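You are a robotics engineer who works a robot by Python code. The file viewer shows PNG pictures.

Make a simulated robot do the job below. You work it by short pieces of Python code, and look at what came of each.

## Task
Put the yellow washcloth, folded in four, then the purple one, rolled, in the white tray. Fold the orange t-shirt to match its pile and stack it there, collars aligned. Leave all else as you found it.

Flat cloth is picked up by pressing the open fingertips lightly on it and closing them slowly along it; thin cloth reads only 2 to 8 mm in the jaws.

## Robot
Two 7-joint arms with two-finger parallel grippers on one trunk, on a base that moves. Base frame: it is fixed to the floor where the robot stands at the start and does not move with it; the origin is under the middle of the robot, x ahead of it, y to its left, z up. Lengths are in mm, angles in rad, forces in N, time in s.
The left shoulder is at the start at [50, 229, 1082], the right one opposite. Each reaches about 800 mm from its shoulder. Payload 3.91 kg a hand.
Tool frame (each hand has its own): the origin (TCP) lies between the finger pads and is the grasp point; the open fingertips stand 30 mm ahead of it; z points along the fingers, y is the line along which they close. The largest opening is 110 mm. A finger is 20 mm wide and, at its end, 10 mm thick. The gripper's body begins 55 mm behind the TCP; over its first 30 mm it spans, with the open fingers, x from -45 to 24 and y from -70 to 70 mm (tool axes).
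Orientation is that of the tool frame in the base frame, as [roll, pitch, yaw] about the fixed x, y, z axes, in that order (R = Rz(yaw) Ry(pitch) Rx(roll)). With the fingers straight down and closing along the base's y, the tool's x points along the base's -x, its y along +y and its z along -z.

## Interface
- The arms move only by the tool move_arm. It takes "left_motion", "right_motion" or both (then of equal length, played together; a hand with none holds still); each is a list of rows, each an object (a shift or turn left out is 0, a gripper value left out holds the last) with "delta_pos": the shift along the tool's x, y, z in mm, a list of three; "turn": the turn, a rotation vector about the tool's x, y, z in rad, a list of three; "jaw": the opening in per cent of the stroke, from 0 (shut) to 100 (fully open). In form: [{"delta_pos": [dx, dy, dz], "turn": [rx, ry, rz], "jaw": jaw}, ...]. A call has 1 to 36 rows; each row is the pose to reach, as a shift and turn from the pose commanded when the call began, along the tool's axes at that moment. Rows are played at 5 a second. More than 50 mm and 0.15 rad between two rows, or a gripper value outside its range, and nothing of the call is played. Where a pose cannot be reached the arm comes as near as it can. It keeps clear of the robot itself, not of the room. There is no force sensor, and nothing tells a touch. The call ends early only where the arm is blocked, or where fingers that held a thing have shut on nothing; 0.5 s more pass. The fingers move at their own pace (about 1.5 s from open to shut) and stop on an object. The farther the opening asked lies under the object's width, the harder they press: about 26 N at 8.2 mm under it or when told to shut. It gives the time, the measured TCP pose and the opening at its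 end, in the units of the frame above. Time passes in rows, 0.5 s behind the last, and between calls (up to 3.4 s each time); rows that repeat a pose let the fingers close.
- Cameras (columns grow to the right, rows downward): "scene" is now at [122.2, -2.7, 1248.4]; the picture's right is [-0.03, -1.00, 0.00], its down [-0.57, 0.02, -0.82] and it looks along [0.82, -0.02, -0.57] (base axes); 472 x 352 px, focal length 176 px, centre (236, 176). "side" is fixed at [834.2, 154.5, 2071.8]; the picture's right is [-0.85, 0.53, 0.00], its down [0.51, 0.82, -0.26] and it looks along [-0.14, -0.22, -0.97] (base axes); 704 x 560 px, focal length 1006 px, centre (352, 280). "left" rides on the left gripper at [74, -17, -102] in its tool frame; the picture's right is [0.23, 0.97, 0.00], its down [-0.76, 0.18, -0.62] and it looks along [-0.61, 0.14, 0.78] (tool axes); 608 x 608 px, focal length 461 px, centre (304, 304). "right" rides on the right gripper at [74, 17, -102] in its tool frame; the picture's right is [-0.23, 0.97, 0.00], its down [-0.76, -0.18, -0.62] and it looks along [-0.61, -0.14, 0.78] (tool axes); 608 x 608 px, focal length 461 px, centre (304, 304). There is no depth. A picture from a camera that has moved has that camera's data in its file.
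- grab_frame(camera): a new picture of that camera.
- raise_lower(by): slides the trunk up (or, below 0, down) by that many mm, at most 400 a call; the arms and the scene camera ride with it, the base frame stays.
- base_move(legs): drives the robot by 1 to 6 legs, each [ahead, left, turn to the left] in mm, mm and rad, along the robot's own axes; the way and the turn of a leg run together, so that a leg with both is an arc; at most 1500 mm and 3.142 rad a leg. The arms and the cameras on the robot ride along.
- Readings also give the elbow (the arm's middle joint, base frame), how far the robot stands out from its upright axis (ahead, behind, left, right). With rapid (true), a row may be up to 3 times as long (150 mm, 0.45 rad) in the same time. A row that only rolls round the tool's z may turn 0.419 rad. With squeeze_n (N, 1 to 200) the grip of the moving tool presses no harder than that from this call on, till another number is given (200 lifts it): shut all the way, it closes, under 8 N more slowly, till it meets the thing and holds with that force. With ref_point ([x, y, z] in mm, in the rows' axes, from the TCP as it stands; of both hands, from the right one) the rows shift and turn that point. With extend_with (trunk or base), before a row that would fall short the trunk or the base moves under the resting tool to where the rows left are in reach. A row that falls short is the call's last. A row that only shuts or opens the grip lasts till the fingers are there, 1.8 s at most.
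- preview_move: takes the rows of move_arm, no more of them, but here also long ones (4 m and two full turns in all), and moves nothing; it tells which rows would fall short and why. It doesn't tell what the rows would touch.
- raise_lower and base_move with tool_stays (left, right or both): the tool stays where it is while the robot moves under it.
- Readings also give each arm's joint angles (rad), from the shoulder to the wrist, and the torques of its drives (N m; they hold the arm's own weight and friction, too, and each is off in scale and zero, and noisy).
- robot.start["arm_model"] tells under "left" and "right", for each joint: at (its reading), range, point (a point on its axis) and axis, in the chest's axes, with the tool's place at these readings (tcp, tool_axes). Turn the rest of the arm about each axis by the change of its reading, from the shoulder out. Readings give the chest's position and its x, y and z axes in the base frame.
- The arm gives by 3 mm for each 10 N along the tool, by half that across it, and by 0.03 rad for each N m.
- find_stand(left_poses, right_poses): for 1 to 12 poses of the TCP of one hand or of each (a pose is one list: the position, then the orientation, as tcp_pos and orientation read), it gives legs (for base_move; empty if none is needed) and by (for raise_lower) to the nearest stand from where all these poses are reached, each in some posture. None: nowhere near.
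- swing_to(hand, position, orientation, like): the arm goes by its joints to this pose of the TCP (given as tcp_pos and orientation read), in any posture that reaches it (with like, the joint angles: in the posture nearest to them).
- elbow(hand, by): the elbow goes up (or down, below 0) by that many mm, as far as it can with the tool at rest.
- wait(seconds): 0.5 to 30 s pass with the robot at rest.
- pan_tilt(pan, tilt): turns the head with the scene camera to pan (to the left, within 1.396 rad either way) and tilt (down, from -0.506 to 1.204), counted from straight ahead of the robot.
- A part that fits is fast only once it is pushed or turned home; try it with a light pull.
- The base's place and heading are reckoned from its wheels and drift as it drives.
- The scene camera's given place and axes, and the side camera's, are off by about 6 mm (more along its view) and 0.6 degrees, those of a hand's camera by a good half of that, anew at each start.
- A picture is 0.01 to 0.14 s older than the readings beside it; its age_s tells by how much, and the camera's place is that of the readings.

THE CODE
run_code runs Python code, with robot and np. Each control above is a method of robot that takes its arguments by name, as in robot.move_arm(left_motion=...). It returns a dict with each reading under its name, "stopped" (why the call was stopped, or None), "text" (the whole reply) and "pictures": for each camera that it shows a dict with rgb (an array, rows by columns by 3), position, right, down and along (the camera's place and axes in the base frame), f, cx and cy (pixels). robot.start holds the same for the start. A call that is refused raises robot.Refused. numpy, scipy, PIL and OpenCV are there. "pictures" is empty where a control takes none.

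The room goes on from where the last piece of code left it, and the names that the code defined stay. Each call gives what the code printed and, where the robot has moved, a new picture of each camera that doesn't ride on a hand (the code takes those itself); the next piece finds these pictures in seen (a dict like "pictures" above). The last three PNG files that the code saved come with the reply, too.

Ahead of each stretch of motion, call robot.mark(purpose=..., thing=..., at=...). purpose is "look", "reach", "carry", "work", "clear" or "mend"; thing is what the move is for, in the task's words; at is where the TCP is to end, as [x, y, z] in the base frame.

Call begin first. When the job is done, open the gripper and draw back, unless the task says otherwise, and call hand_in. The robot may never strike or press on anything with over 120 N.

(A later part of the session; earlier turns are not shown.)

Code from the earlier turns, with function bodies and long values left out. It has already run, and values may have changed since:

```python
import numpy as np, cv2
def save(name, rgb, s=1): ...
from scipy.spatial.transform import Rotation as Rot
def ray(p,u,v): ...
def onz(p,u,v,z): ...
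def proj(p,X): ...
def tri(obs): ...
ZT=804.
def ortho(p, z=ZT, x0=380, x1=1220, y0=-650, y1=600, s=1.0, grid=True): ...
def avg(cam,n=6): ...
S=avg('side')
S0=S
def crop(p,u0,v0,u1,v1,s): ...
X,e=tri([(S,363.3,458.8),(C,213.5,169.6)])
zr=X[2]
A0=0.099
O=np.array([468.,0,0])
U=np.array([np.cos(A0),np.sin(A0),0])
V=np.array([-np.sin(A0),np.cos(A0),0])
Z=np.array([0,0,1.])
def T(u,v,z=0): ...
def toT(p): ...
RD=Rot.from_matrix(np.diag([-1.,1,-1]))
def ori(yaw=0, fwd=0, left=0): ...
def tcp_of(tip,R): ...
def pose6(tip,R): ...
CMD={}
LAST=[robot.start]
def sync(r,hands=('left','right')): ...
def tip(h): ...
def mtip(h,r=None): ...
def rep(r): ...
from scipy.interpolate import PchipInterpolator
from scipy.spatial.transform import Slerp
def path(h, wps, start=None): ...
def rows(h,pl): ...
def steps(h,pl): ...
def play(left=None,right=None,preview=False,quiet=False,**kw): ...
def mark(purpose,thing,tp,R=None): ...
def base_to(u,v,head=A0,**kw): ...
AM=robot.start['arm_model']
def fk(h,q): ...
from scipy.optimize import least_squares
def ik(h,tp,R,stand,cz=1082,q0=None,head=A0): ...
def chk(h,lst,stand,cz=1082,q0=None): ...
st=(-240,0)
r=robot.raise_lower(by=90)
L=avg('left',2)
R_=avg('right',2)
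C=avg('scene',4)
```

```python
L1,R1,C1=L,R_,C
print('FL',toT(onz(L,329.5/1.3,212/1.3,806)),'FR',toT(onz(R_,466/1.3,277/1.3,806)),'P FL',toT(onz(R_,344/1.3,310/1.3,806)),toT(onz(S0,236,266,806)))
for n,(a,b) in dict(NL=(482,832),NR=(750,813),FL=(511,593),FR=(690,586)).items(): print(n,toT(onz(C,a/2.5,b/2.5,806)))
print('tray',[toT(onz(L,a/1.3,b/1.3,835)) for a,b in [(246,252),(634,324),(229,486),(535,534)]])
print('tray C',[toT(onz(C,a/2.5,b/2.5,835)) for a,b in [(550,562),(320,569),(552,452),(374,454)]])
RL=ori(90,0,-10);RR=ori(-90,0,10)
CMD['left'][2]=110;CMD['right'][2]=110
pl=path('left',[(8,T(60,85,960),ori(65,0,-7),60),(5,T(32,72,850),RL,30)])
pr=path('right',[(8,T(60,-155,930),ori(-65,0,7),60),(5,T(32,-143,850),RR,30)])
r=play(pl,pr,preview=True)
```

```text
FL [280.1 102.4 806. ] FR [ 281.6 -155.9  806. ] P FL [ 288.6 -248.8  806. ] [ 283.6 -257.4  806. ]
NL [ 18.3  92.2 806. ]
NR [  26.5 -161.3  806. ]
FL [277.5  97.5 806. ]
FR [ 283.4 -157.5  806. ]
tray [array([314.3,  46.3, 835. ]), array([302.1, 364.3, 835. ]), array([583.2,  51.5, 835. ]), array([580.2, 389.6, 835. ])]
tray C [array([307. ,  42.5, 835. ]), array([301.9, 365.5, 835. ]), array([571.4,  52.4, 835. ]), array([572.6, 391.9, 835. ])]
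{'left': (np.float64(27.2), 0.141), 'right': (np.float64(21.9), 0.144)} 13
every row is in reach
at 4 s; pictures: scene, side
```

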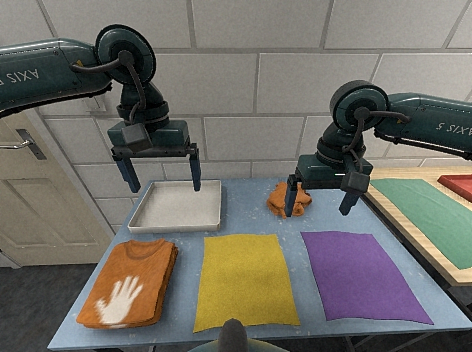

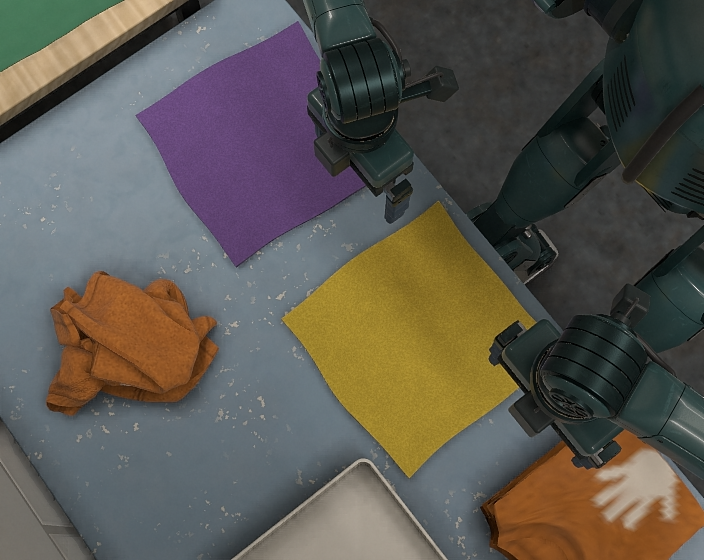

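```python
mark('reach','yellow washcloth',T(40,76,804),RL)
pl=path('left',[(8,T(65,88,960),ori(65,0,-7),60),(5,T(40,76,840),RL,30)])
pr=path('right',[(8,T(65,-152,930),ori(-65,0,7),60),(5,T(42,-138,840),RR,30)])
r=play(pl,pr)
L=avg('left',2);R_=avg('right',2)
save('left.png',L['rgb'],1.5);save('right.png',R_['rgb'],1.5)
```

```text
t 6.7 stopped None base [237.1, -32.1, 0.109] chest z 1171.9
  left tip(T) [ 39.9  75.5 839.9] err [-0.1 -0.5 -0.1] open 30.0 q [1.609, 0.6, -2.089, 2.337, -1.953, 1.028, 0.234] tq [11.36, -0.03, 3.87, 0.93, 0.05, -0.18, -0.1]
  right tip(T) [  41.3 -138.   841. ] err [-0.7 -0.1  1. ] open 30.0 q [1.442, 0.916, -1.936, 2.407, -1.977, 1.148, -0.009] tq [8.85, 0.98, 4.63, 2.06, 0.1, -0.13, -0.07]
at 7 s; pictures: scene, side, left.png, right.png
```

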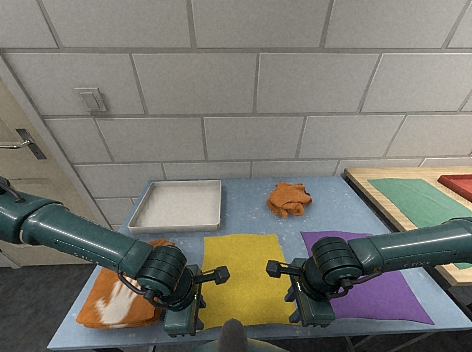

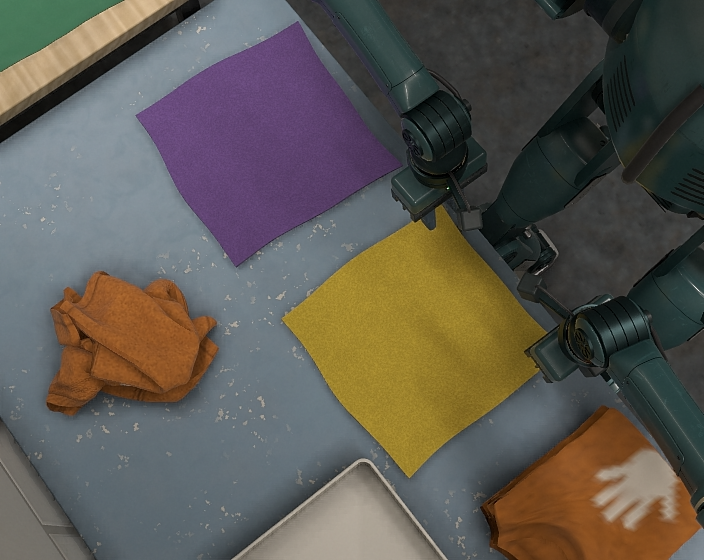

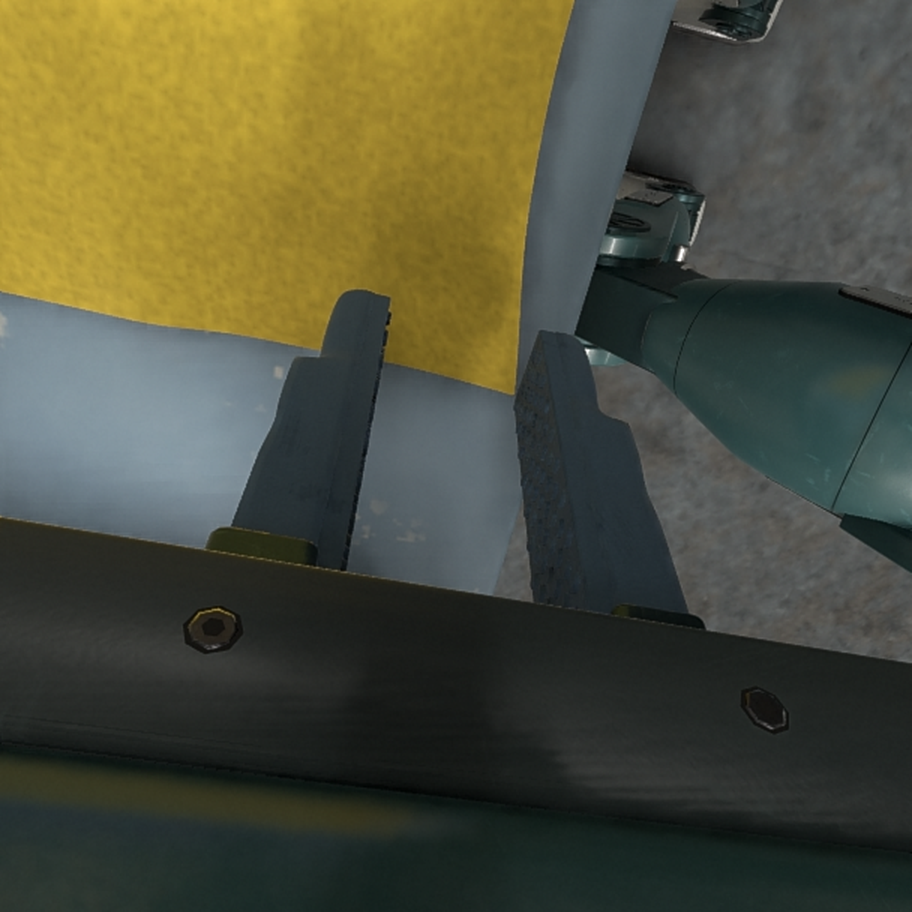

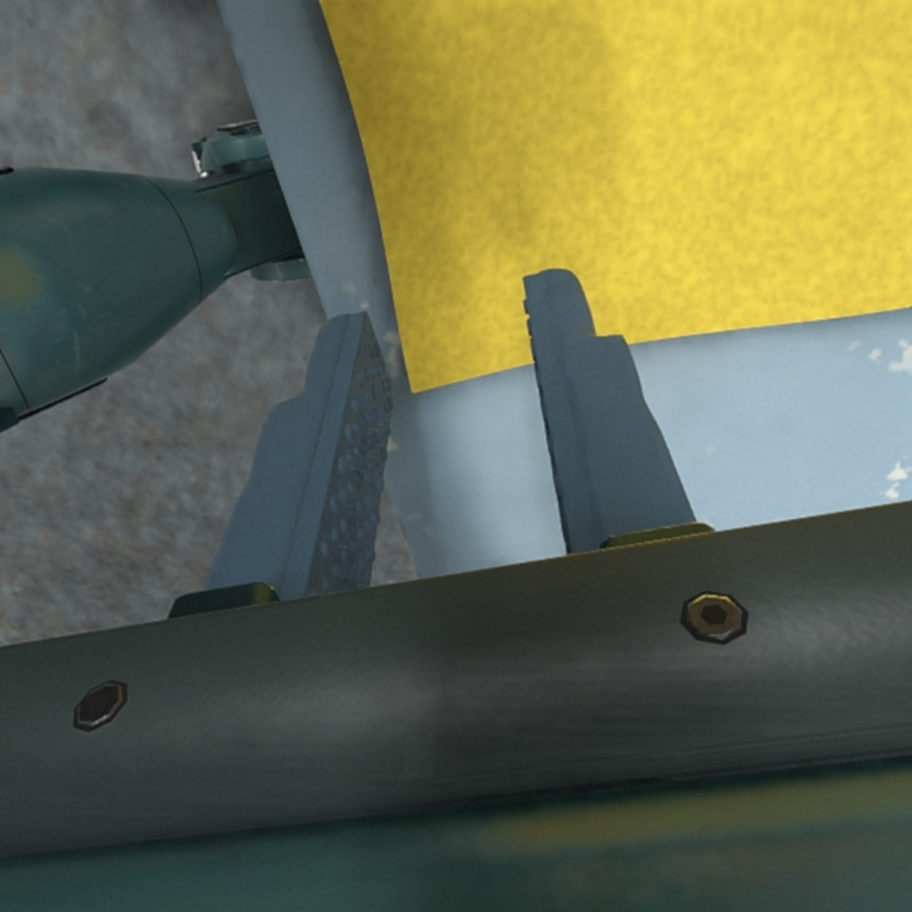

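```python
def tool2w(h,pts,r=None):
    r=r or LAST[0];return np.array(r[h+'_tcp_pos'])+Rot.from_euler('xyz',r[h+'_orientation']).apply(pts)
pts=[[10,-15,30],[10,15,30],[-10,15,30],[-10,-15,30]]
print(proj(L,tool2w('left',pts))*1.5);print(proj(R_,tool2w('right',pts))*1.5)
for z in (800,803,806,809):
    print(z,'NL',toT(onz(L,514/1.5,395/1.5,z)),'NR',toT(onz(R_,412/1.5,393/1.5,z)))
def orthoT(p,z=ZT,u0=-60,u1=680,v0=-620,v1=420,s=1.2,grid=True,off=(0,0)):
    H=int((u1-u0)*s);W=int((v1-v0)*s)
    us=u1-(np.arange(H)+.5)/s-off[0]; vs=v1-(np.arange(W)+.5)/s-off[1]
    X,Y=np.meshgrid(us,vs,indexing='ij')
    pts=O+X[...,None]*U+Y[...,None]*V+Z*z
    uv=proj(p,pts).astype(np.float32); uv[((pts-p['position'])@p['along'])<1]=-10
    im=cv2.remap(np.ascontiguousarray(p['rgb']),uv[...,0]-.5,uv[...,1]-.5,cv2.INTER_CUBIC)
    if grid:
        ov=im.copy();st=100 if s<1.5 else (50 if s<4 else 10)
        gu=range(int(np.ceil(u0/st))*st,int(u1)+1,st);gv=range(int(np.ceil(v0/st))*st,int(v1)+1,st)
        for x in gu: r=int((u1-x)*s);cv2.line(ov,(0,r),(W,r),(255,255,255),1)
        for y in gv: c=int((v1-y)*s);cv2.line(ov,(c,0),(c,H),(255,255,255),1)
        im=cv2.addWeighted(ov,.25,im,.75,0)
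        for x in gu: cv2.putText(im,str(x),(2,int((u1-x)*s)-2),0,.45,(255,60,60),1)
        for y in gv: cv2.putText(im,str(y),(int((v1-y)*s)+2,12),0,.45,(255,60,60),1)
    return im
a=np.hstack([orthoT(L,804,-10,160,20,190,4),orthoT(S0,804,-10,160,20,190,4)])
b=np.hstack([orthoT(R_,804,-10,160,-260,-90,4),orthoT(S0,804,-10,160,-260,-90,4)])
save('a.png',a);save('b.png',b)
```

```text
[[399.6 294.1]
 [539.5 323.9]
 [513.4 400.5]
 [383.8 375.2]]
[[379.1 327. ]
 [518.7 297.3]
 [534.1 378. ]
 [404.7 403.3]]
800 NL [ 16.6  99.3 800. ] NR [  20.5 -161.4  800. ]
803 NL [ 17.3  98.1 803. ] NR [  21.1 -160.2  803. ]
806 NL [ 18.   96.9 806. ] NR [  21.7 -159.   806. ]
809 NL [ 18.6  95.7 809. ] NR [  22.3 -157.8  809. ]
at 7 s; pictures: a.png, b.png
```

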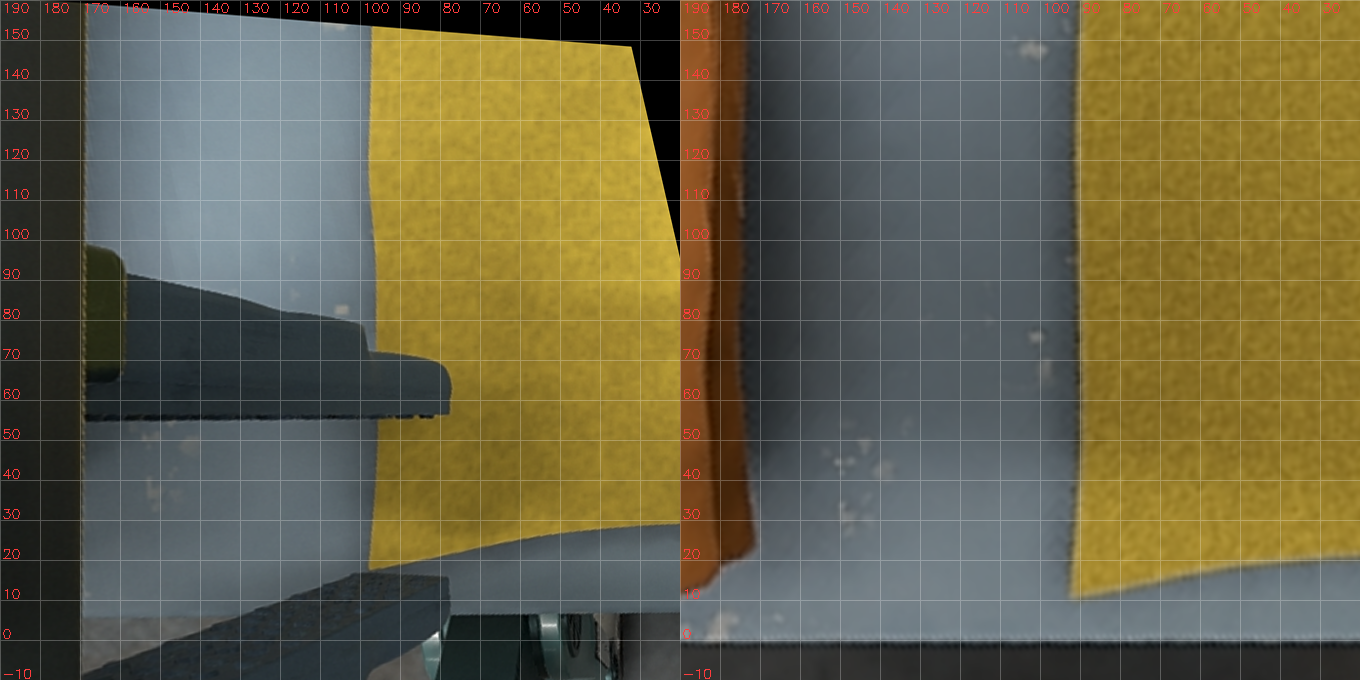

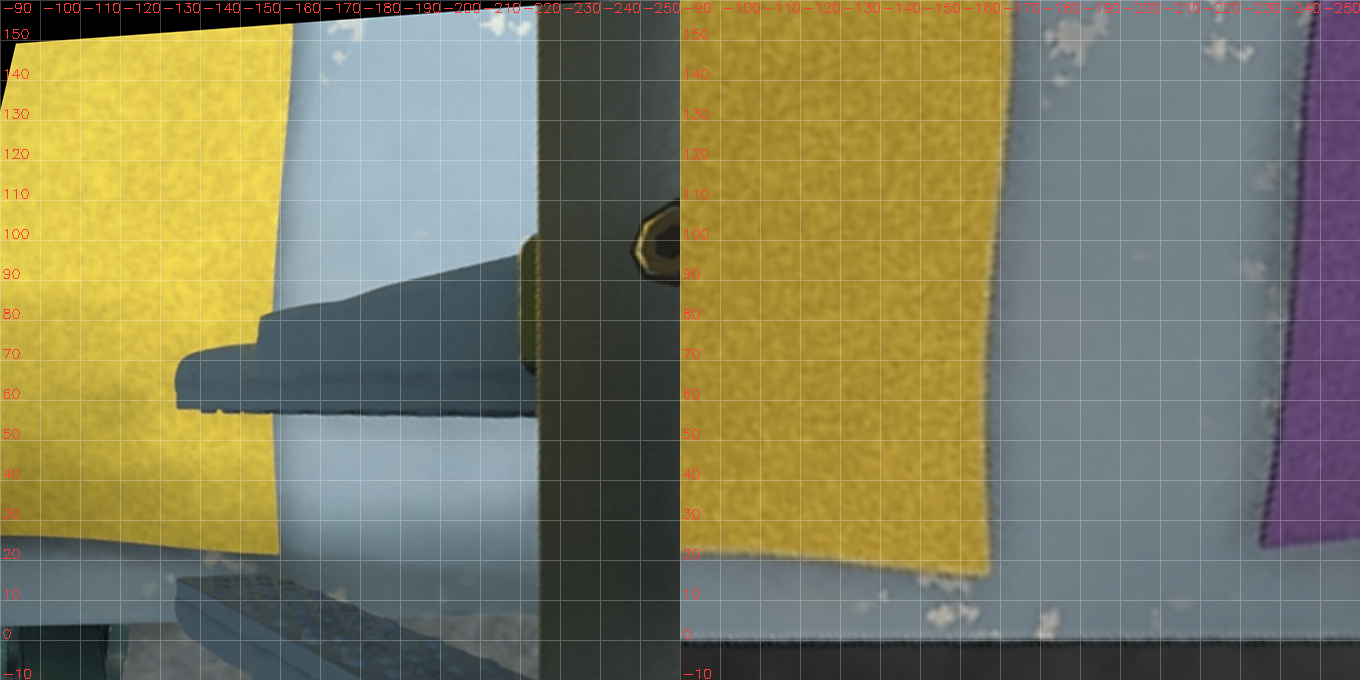

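```python
r=play(path('left',[(3,T(42,77,812)),(2,T(42,77,805))]),path('right',[(3,T(44,-138,812)),(2,T(44,-138,805))]))
L=avg('left',1);R_=avg('right',1)
def both(name='h.png',n=1,s=1.15):
    global L,R_
    L=avg('left',n);R_=avg('right',n);save(name,np.hstack([L['rgb'],R_['rgb']]),s)
both()
```

```text
t 8.0 stopped None base [237.1, -32.1, 0.109] chest z 1171.4
  left tip(T) [ 42.4  76.6 807.5] err [ 0.5 -0.3  2.5] open 30.0 q [1.545, 0.578, -2.142, 2.278, -2.046, 0.984, 0.239] tq [9.89, 0.56, 2.85, 1.19, -0.07, -0.18, -0.03]
  right tip(T) [  43.6 -138.1  805.9] err [-0.4 -0.2  0.9] open 30.0 q [1.358, 0.89, -1.972, 2.337, -2.075, 1.1, -0.016] tq [8.61, 0.6, 4.03, 2.15, -0.04, -0.16, -0.04]
at 8 s; pictures: scene, side, h.png
```

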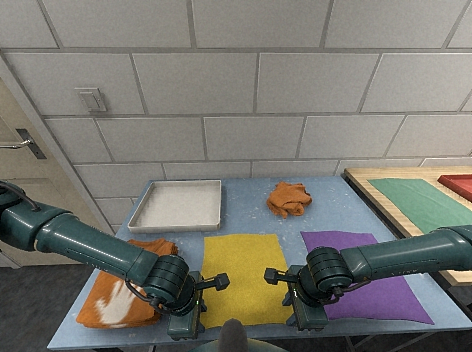

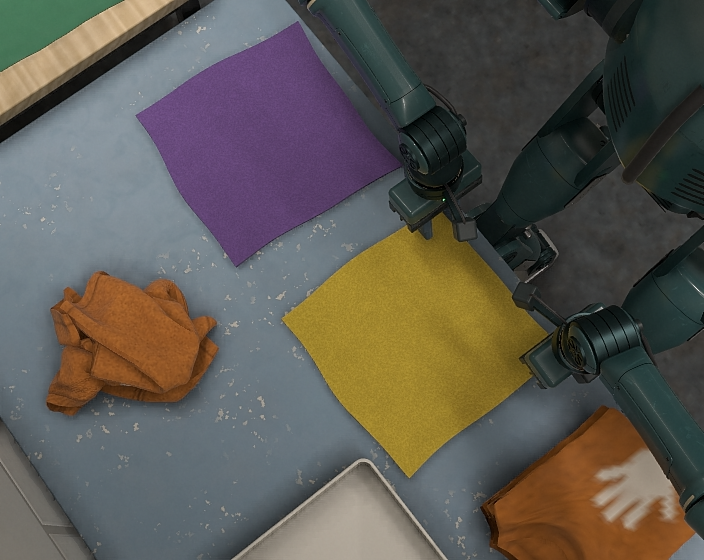

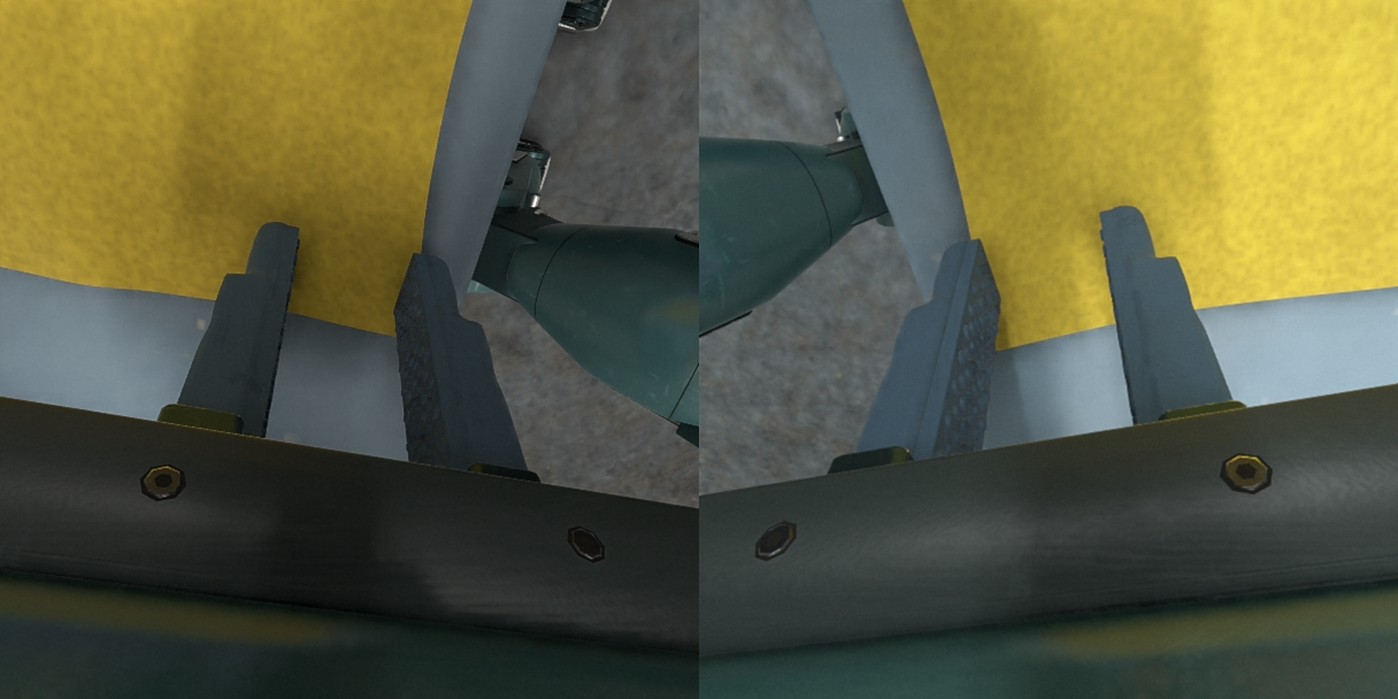

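```python
r=play(path('left',[(1,None),(7,None,None,0),(2,None)]),path('right',[(1,T(44,-138,802)),(7,None,None,0),(2,None)]))
both()
```

```text
t 16.3 stopped None base [237.1, -32.1, 0.109] chest z 1171.4
  left tip(T) [ 42.5  75.2 809. ] err [ 0.6 -1.8  4. ] open 5.1 q [1.543, 0.581, -2.138, 2.283, -2.051, 0.984, 0.243] tq [8.2, 1.0, 0.64, 0.63, 0.37, 0.56, -0.11]
  right tip(T) [  43.6 -136.5  803.9] err [-0.5  1.4  1.9] open 6.7 q [1.351, 0.888, -1.972, 2.332, -2.08, 1.093, -0.019] tq [7.95, 1.07, 3.31, 1.71, 0.1, 0.23, 0.02]
at 16 s; pictures: scene, side, h.png
```

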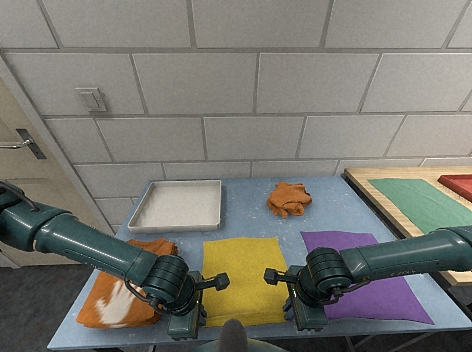

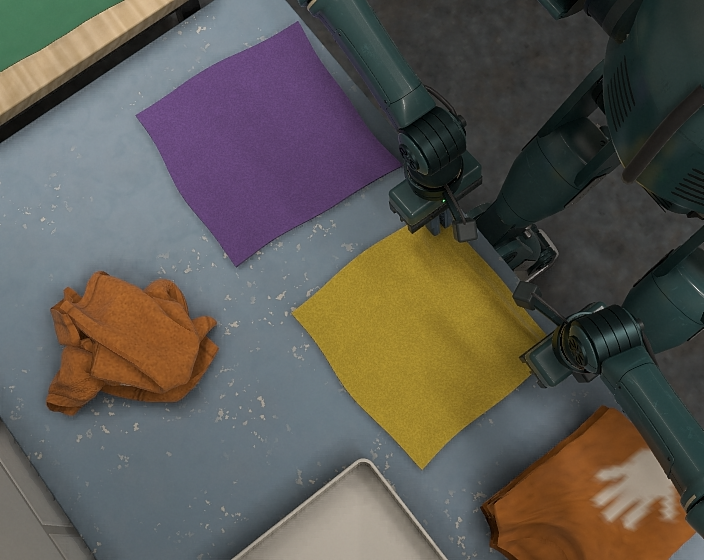

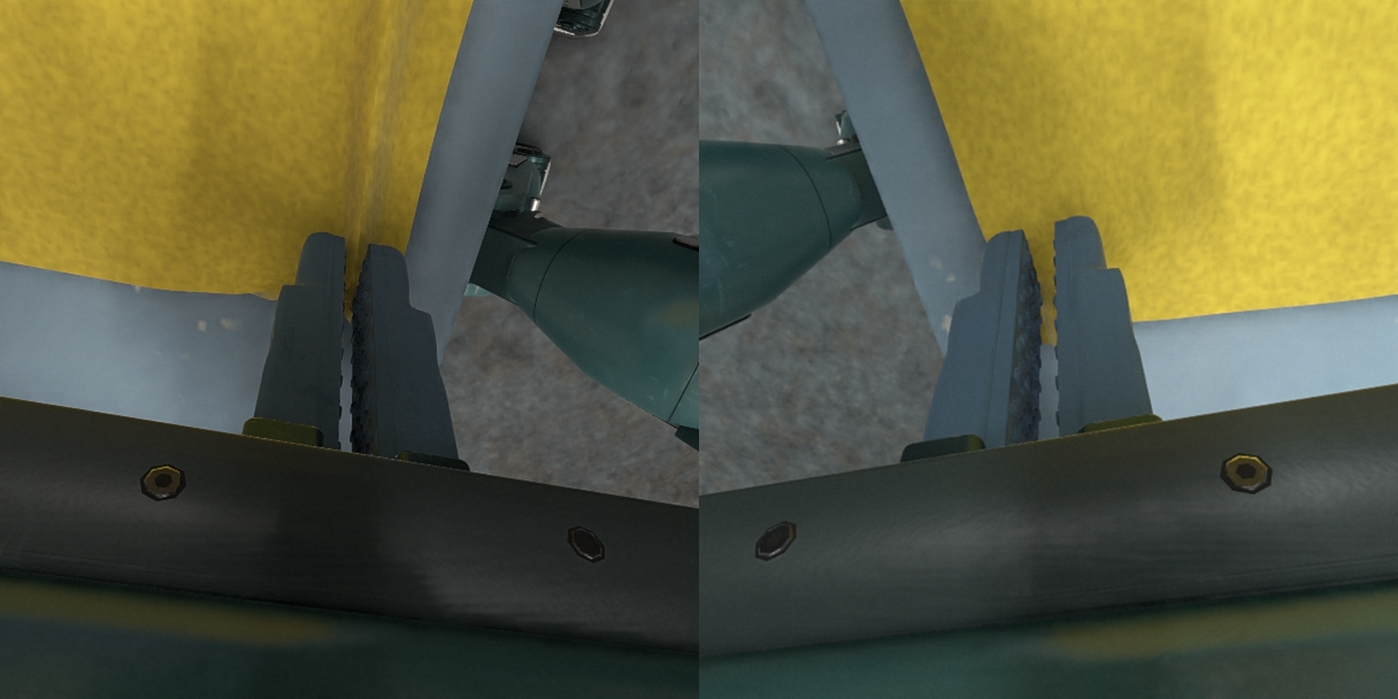

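```python
L=avg('left',4);R_=avg('right',4)
save('a.png',np.hstack([crop(L,220,130,420,370,3.5),crop(R_,200,130,400,370,3.5)]))
S=avg('side',4);save('b.png',orthoT(S,804,-20,320,-220,160,2.5))
```

```text
at 16 s; pictures: a.png, b.png
```

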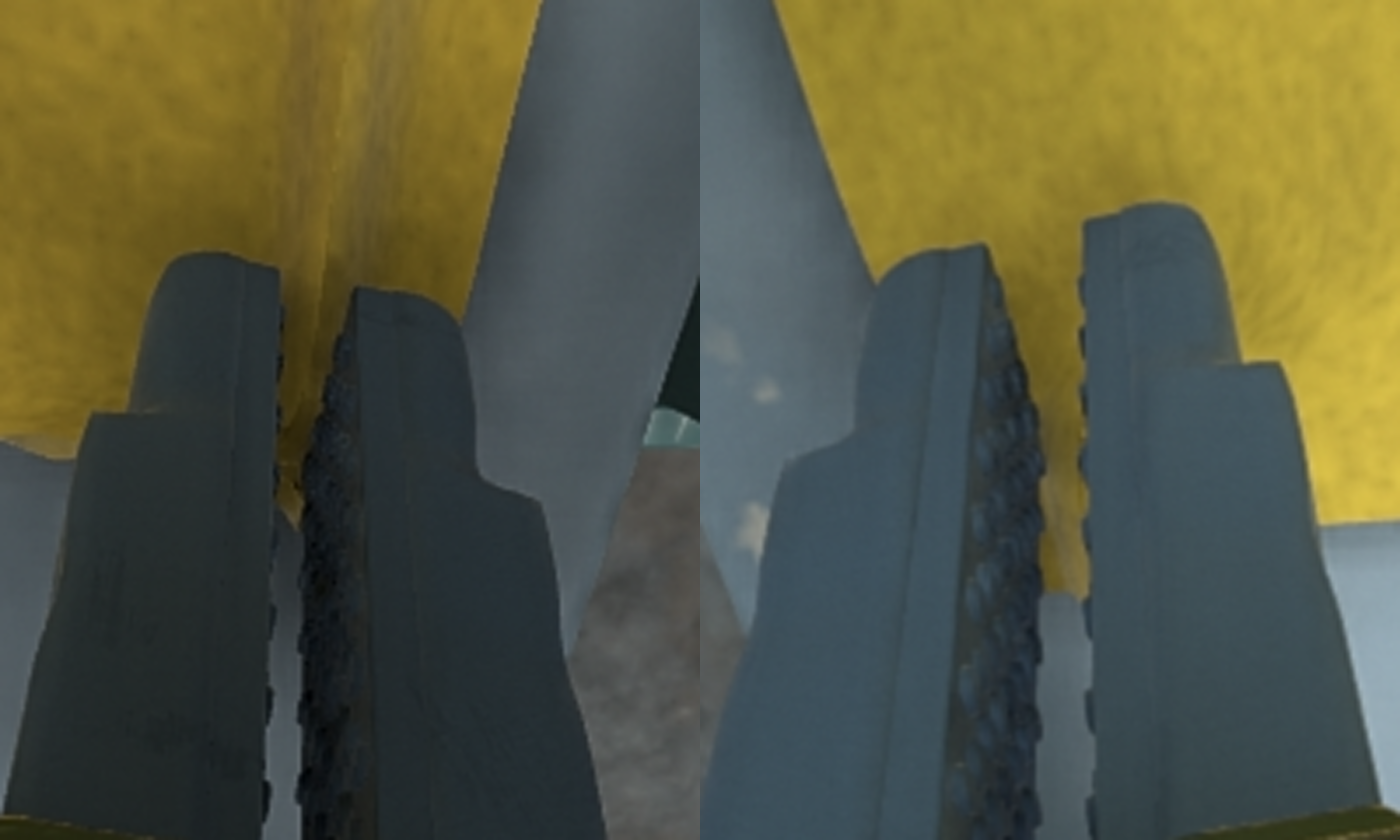

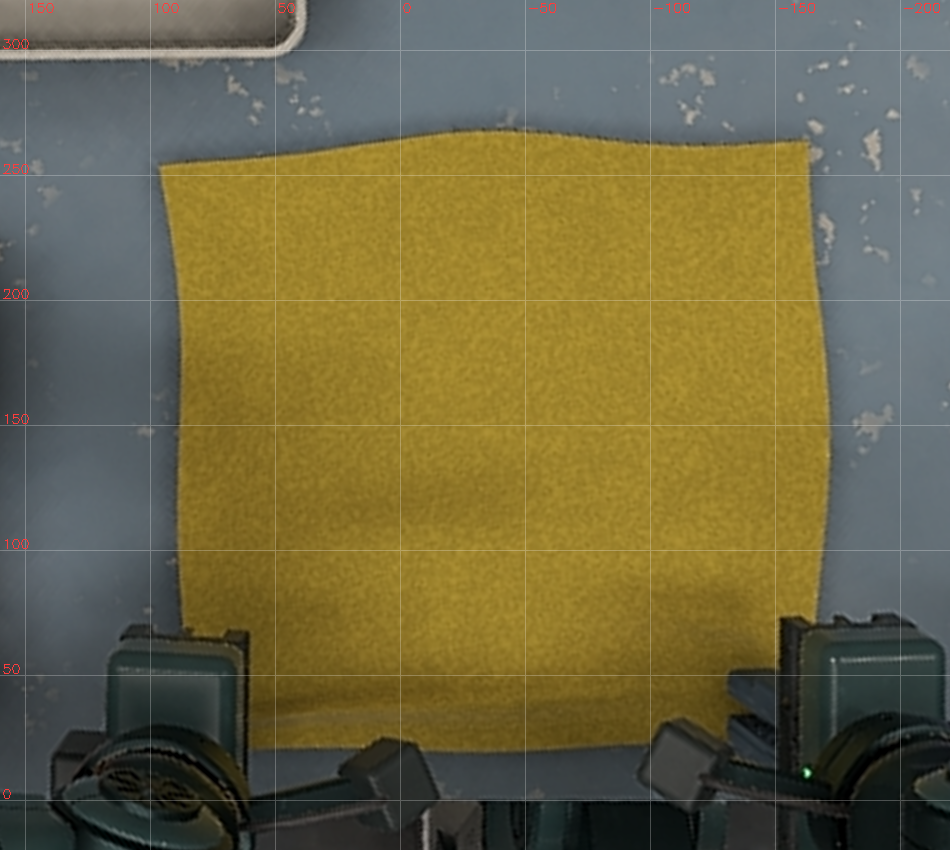

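```python
mark('work','yellow washcloth',T(228,77,815),RL)
r=play(path('left',[(3,T(55,76,838)),(4,T(115,76,885),ori(90,-12,-10))]),path('right',[(3,T(58,-137,835)),(4,T(120,-137,883),ori(-90,-12,10))]))
both()
```

```text
t 18.9 stopped None base [237.1, -32.1, 0.109] chest z 1173.1
  left tip(T) [113.9  75.7 886.1] err [-1.  -0.4  1.1] open 4.8 q [1.693, 0.597, -1.962, 1.979, -1.344, 1.115, -0.291] tq [13.47, 0.83, 4.69, -0.23, 0.1, -0.18, -0.05]
  right tip(T) [ 119.6 -136.9  884.4] err [-0.4  0.   1.4] open 6.6 q [1.546, 0.819, -1.801, 2.021, -1.431, 1.265, -0.398] tq [11.14, 0.54, 5.72, 0.53, 0.19, 0.11, -0.01]
at 19 s; pictures: scene, side, h.png
```

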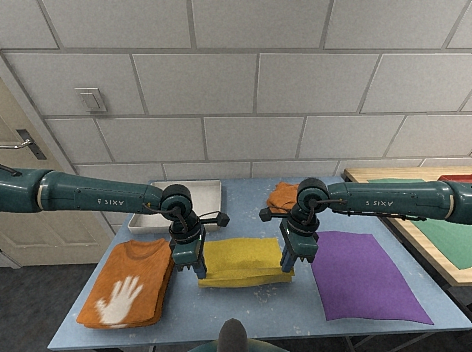

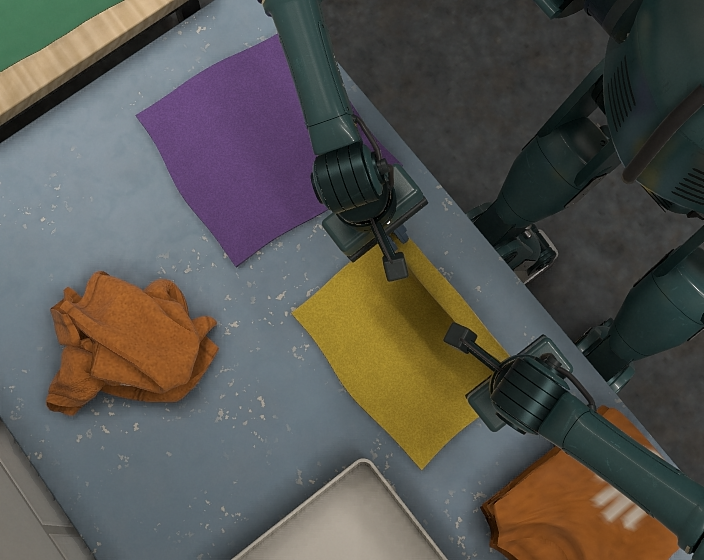

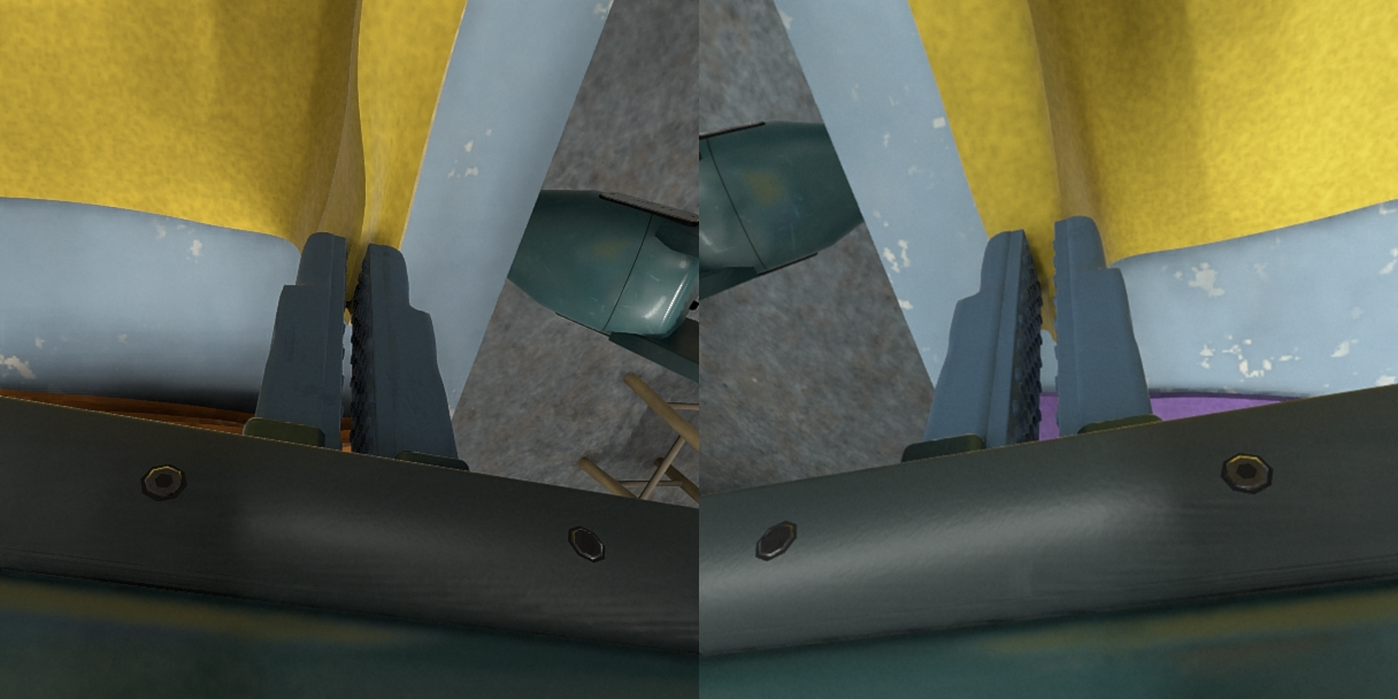

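```python
pl=path('left',[(3,T(175,77,872),ori(90,-24,-10)),(4,T(232,78,822),ori(90,-35,-10))])
pr=path('right',[(3,T(180,-136,870),ori(-90,-24,10)),(4,T(239,-135,819),ori(-90,-35,10))])
r=play(pl,pr,preview=True)
if 'every row' in r['text']:
    r=play(pl,pr);both();S=avg('side',3);save('b.png',orthoT(S,808,-20,320,-220,160,2.5))
```

```text
{'left': (np.float64(24.0), 0.07), 'right': (np.float64(23.8), 0.07)} 7
every row is in reach
t 20.8 stopped None base [237.1, -32.1, 0.109] chest z 1173.2
  left tip(T) [231.1  77.8 823.2] err [-0.9 -0.3  1.2] open 4.8 q [1.375, 0.176, -1.871, 0.792, -0.979, 1.611, -0.977] tq [16.66, -0.17, 3.32, -1.07, 0.39, 0.35, -0.18]
  right tip(T) [ 237.7 -134.2  820.1] err [-1.3  0.7  1.1] open 4.6 q [1.332, 0.305, -1.754, 0.829, -1.107, 1.667, -1.025] tq [16.6, 0.87, 4.12, -0.18, 0.3, 0.4, 0.02]
at 21 s; pictures: scene, side, h.png, b.png
```

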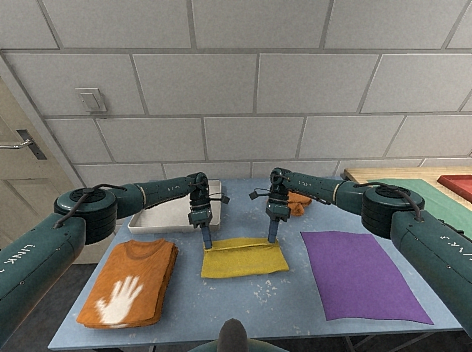

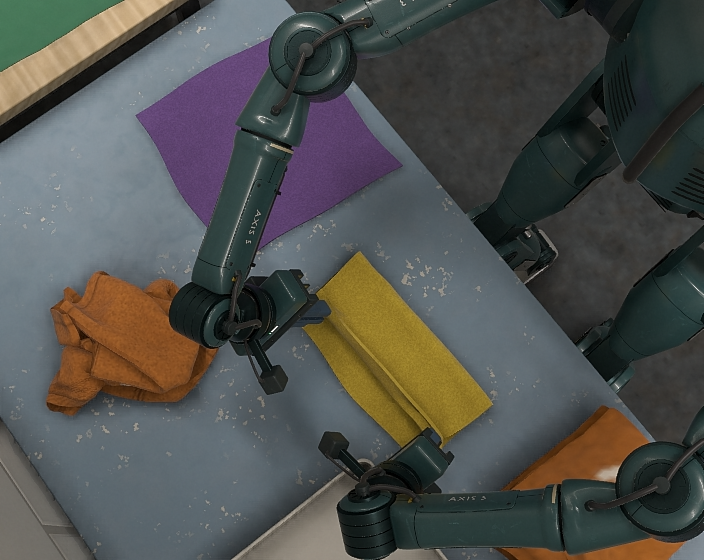

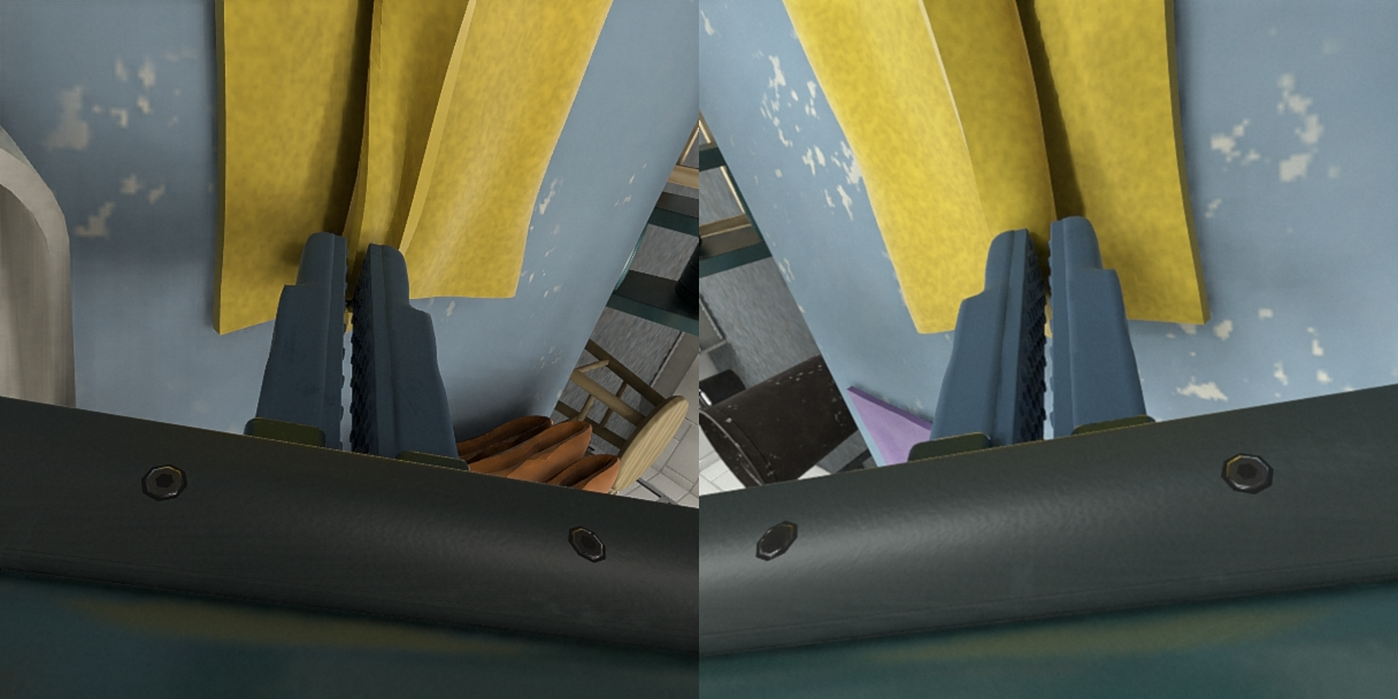

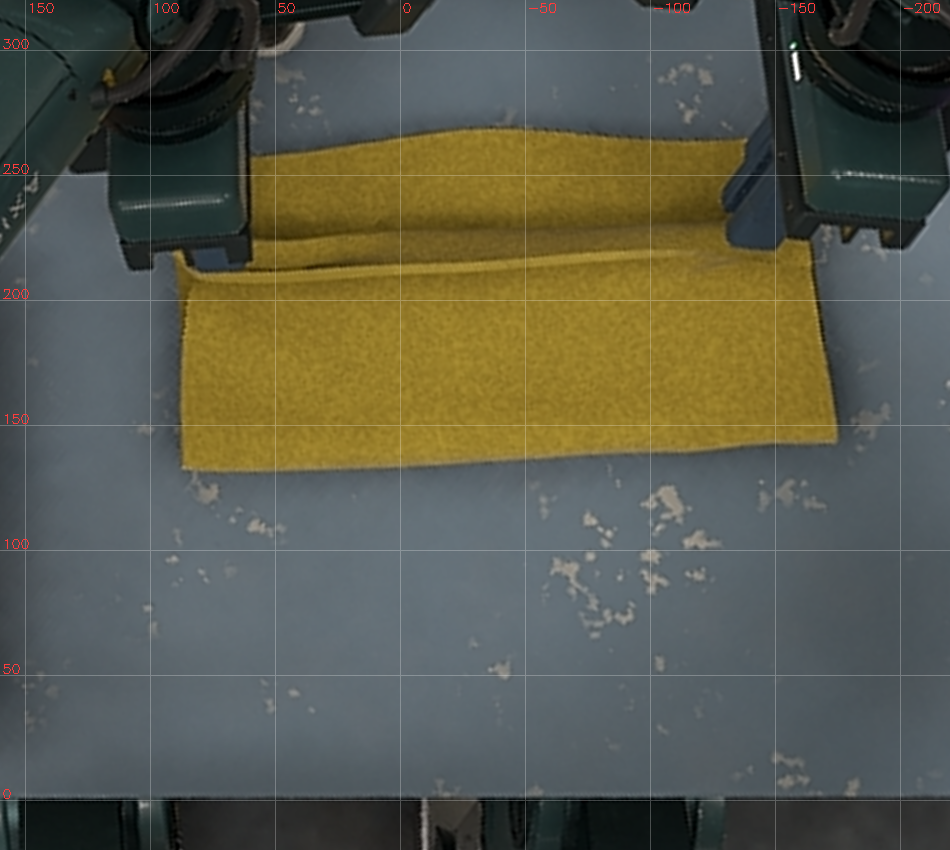

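```python
mark('clear','yellow washcloth',T(235,95,880))
pl=path('left',[(2,T(225,78,821)),(2,T(227,78,824),None,22),(2,T(243,79,845),None,26),(3,T(232,95,885),ori(90,-15,-10),30)])
pr=path('right',[(2,T(229,-135,820)),(2,T(231,-135,823),None,22),(2,T(247,-136,845),None,26),(3,T(236,-152,885),ori(-90,-15,10),30)])
r=play(pl,pr);both();S=avg('side',3);save('b.png',orthoT(S,808,-20,320,-220,160,2.5))
```

```text
t 23.2 stopped None base [237.0, -32.1, 0.109] chest z 1172.2
  left tip(T) [231.5  95.2 885.7] err [-0.5  0.1  0.7] open 30.2 q [1.632, 0.471, -1.913, 1.433, -1.148, 1.293, -0.703] tq [15.94, -0.22, 5.27, -1.09, 0.37, 0.02, -0.17]
  right tip(T) [ 236.1 -151.8  886.1] err [0.1 0.2 1.1] open 30.2 q [1.541, 0.627, -1.772, 1.461, -1.255, 1.398, -0.766] tq [14.62, -0.39, 6.46, -0.5, 0.43, 0.16, -0.02]
at 23 s; pictures: scene, side, h.png, b.png
```

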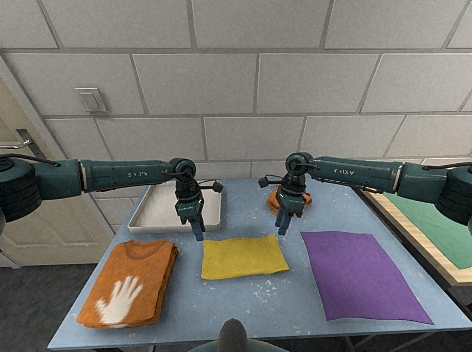

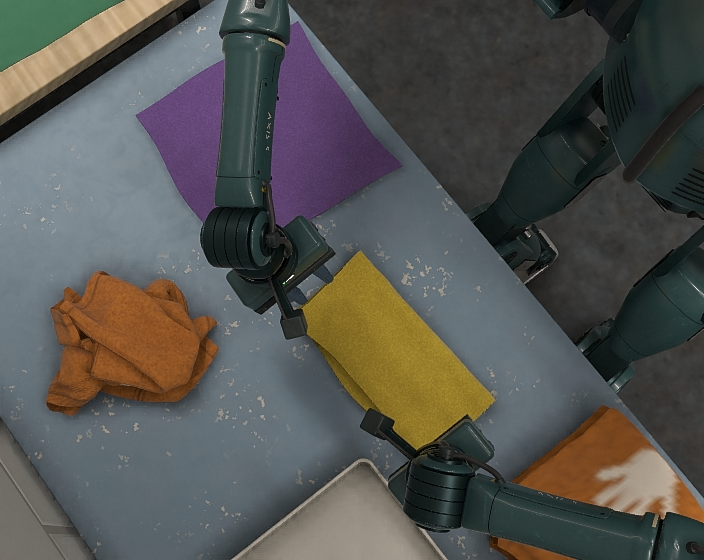

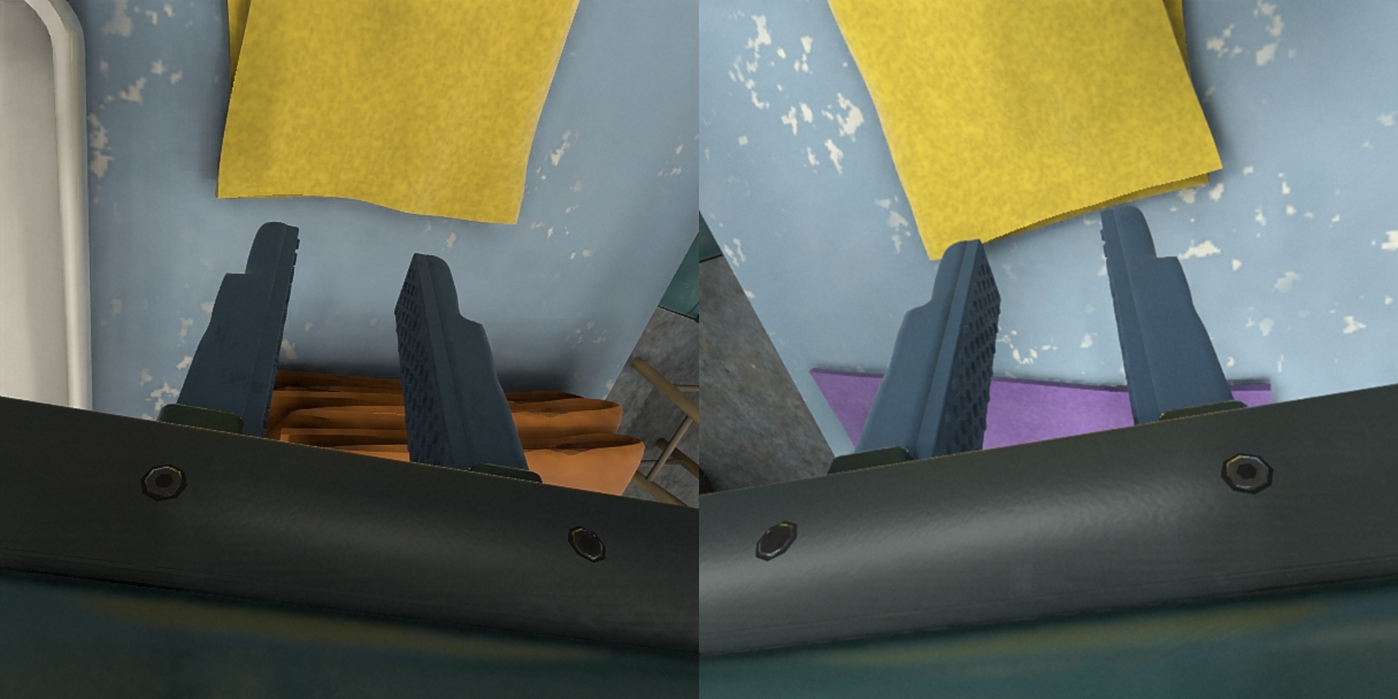

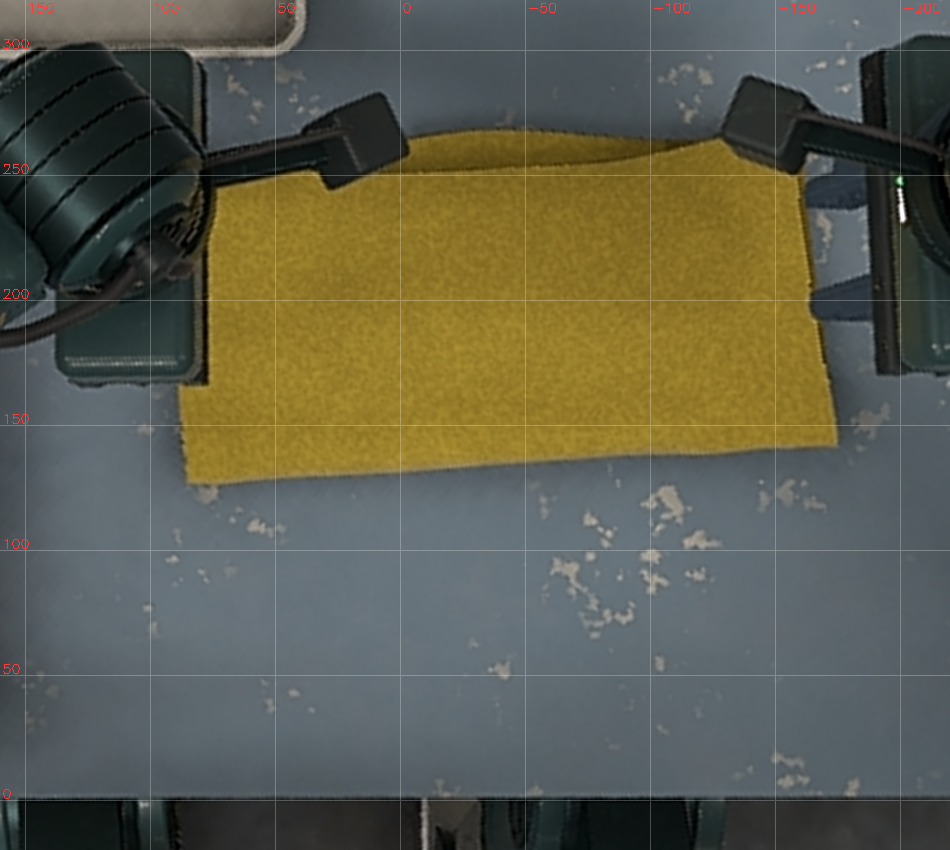

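```python
save('a.png',np.hstack([orthoT(L,808,120,290,20,190,4),orthoT(R_,808,120,290,-240,-70,4)]))
st=(-175,130)
chk('left',[(T(197,80,808),ori(0,0,-10))],(-233,-8),1172,q0=[1.6,.47,-1.9,1.4,-1.1,1.3,-2.2])
chk('right',[(T(207,-140,808),ori(0,0,10))],(-233,-8),1172,q0=[1.6,.47,-1.9,1.4,-1.1,1.3,-2.2])
chk('left',[(T(385,325,812),ori(0,5,-15)),(T(385,220,900),ori(0,5,10)),(T(385,130,825),ori(0,5,35))],st,1172,q0=[1.6,.47,-1.9,1.4,-1.1,1.3,-2.2])
chk('right',[(T(385,110,812),ori(0,5,15))],st,1172,q0=[1.6,.47,-1.9,1.4,-1.1,1.3,-2.2])
```

```text
left [197.  80. 808.] err 0.0 [ 1.54  0.55 -2.01  1.76 -1.62  0.97 -1.94] elbow z 1154
right [ 207. -140.  808.] err 0.0 [ 1.55  0.66 -2.02  1.75 -1.59  0.96 -2.06] elbow z 1158
left [385. 325. 812.] err 0.0 [ 1.48  0.64 -1.93  1.28 -1.32  0.94 -2.62] elbow z 1142
left [385. 220. 900.] err 0.0 [ 1.73  0.18 -2.04  1.21 -1.43  1.32 -2.15] elbow z 1211
left [385. 130. 825.] err 21.7 [ 1.25 -0.35 -1.57  0.49 -2.27  1.7  -2.25] elbow z 1082
right [385. 110. 812.] err 0.0 [ 1.48  0.23 -1.94  1.14 -1.37  0.92 -2.31] elbow z 1137
at 23 s; pictures: a.png
```

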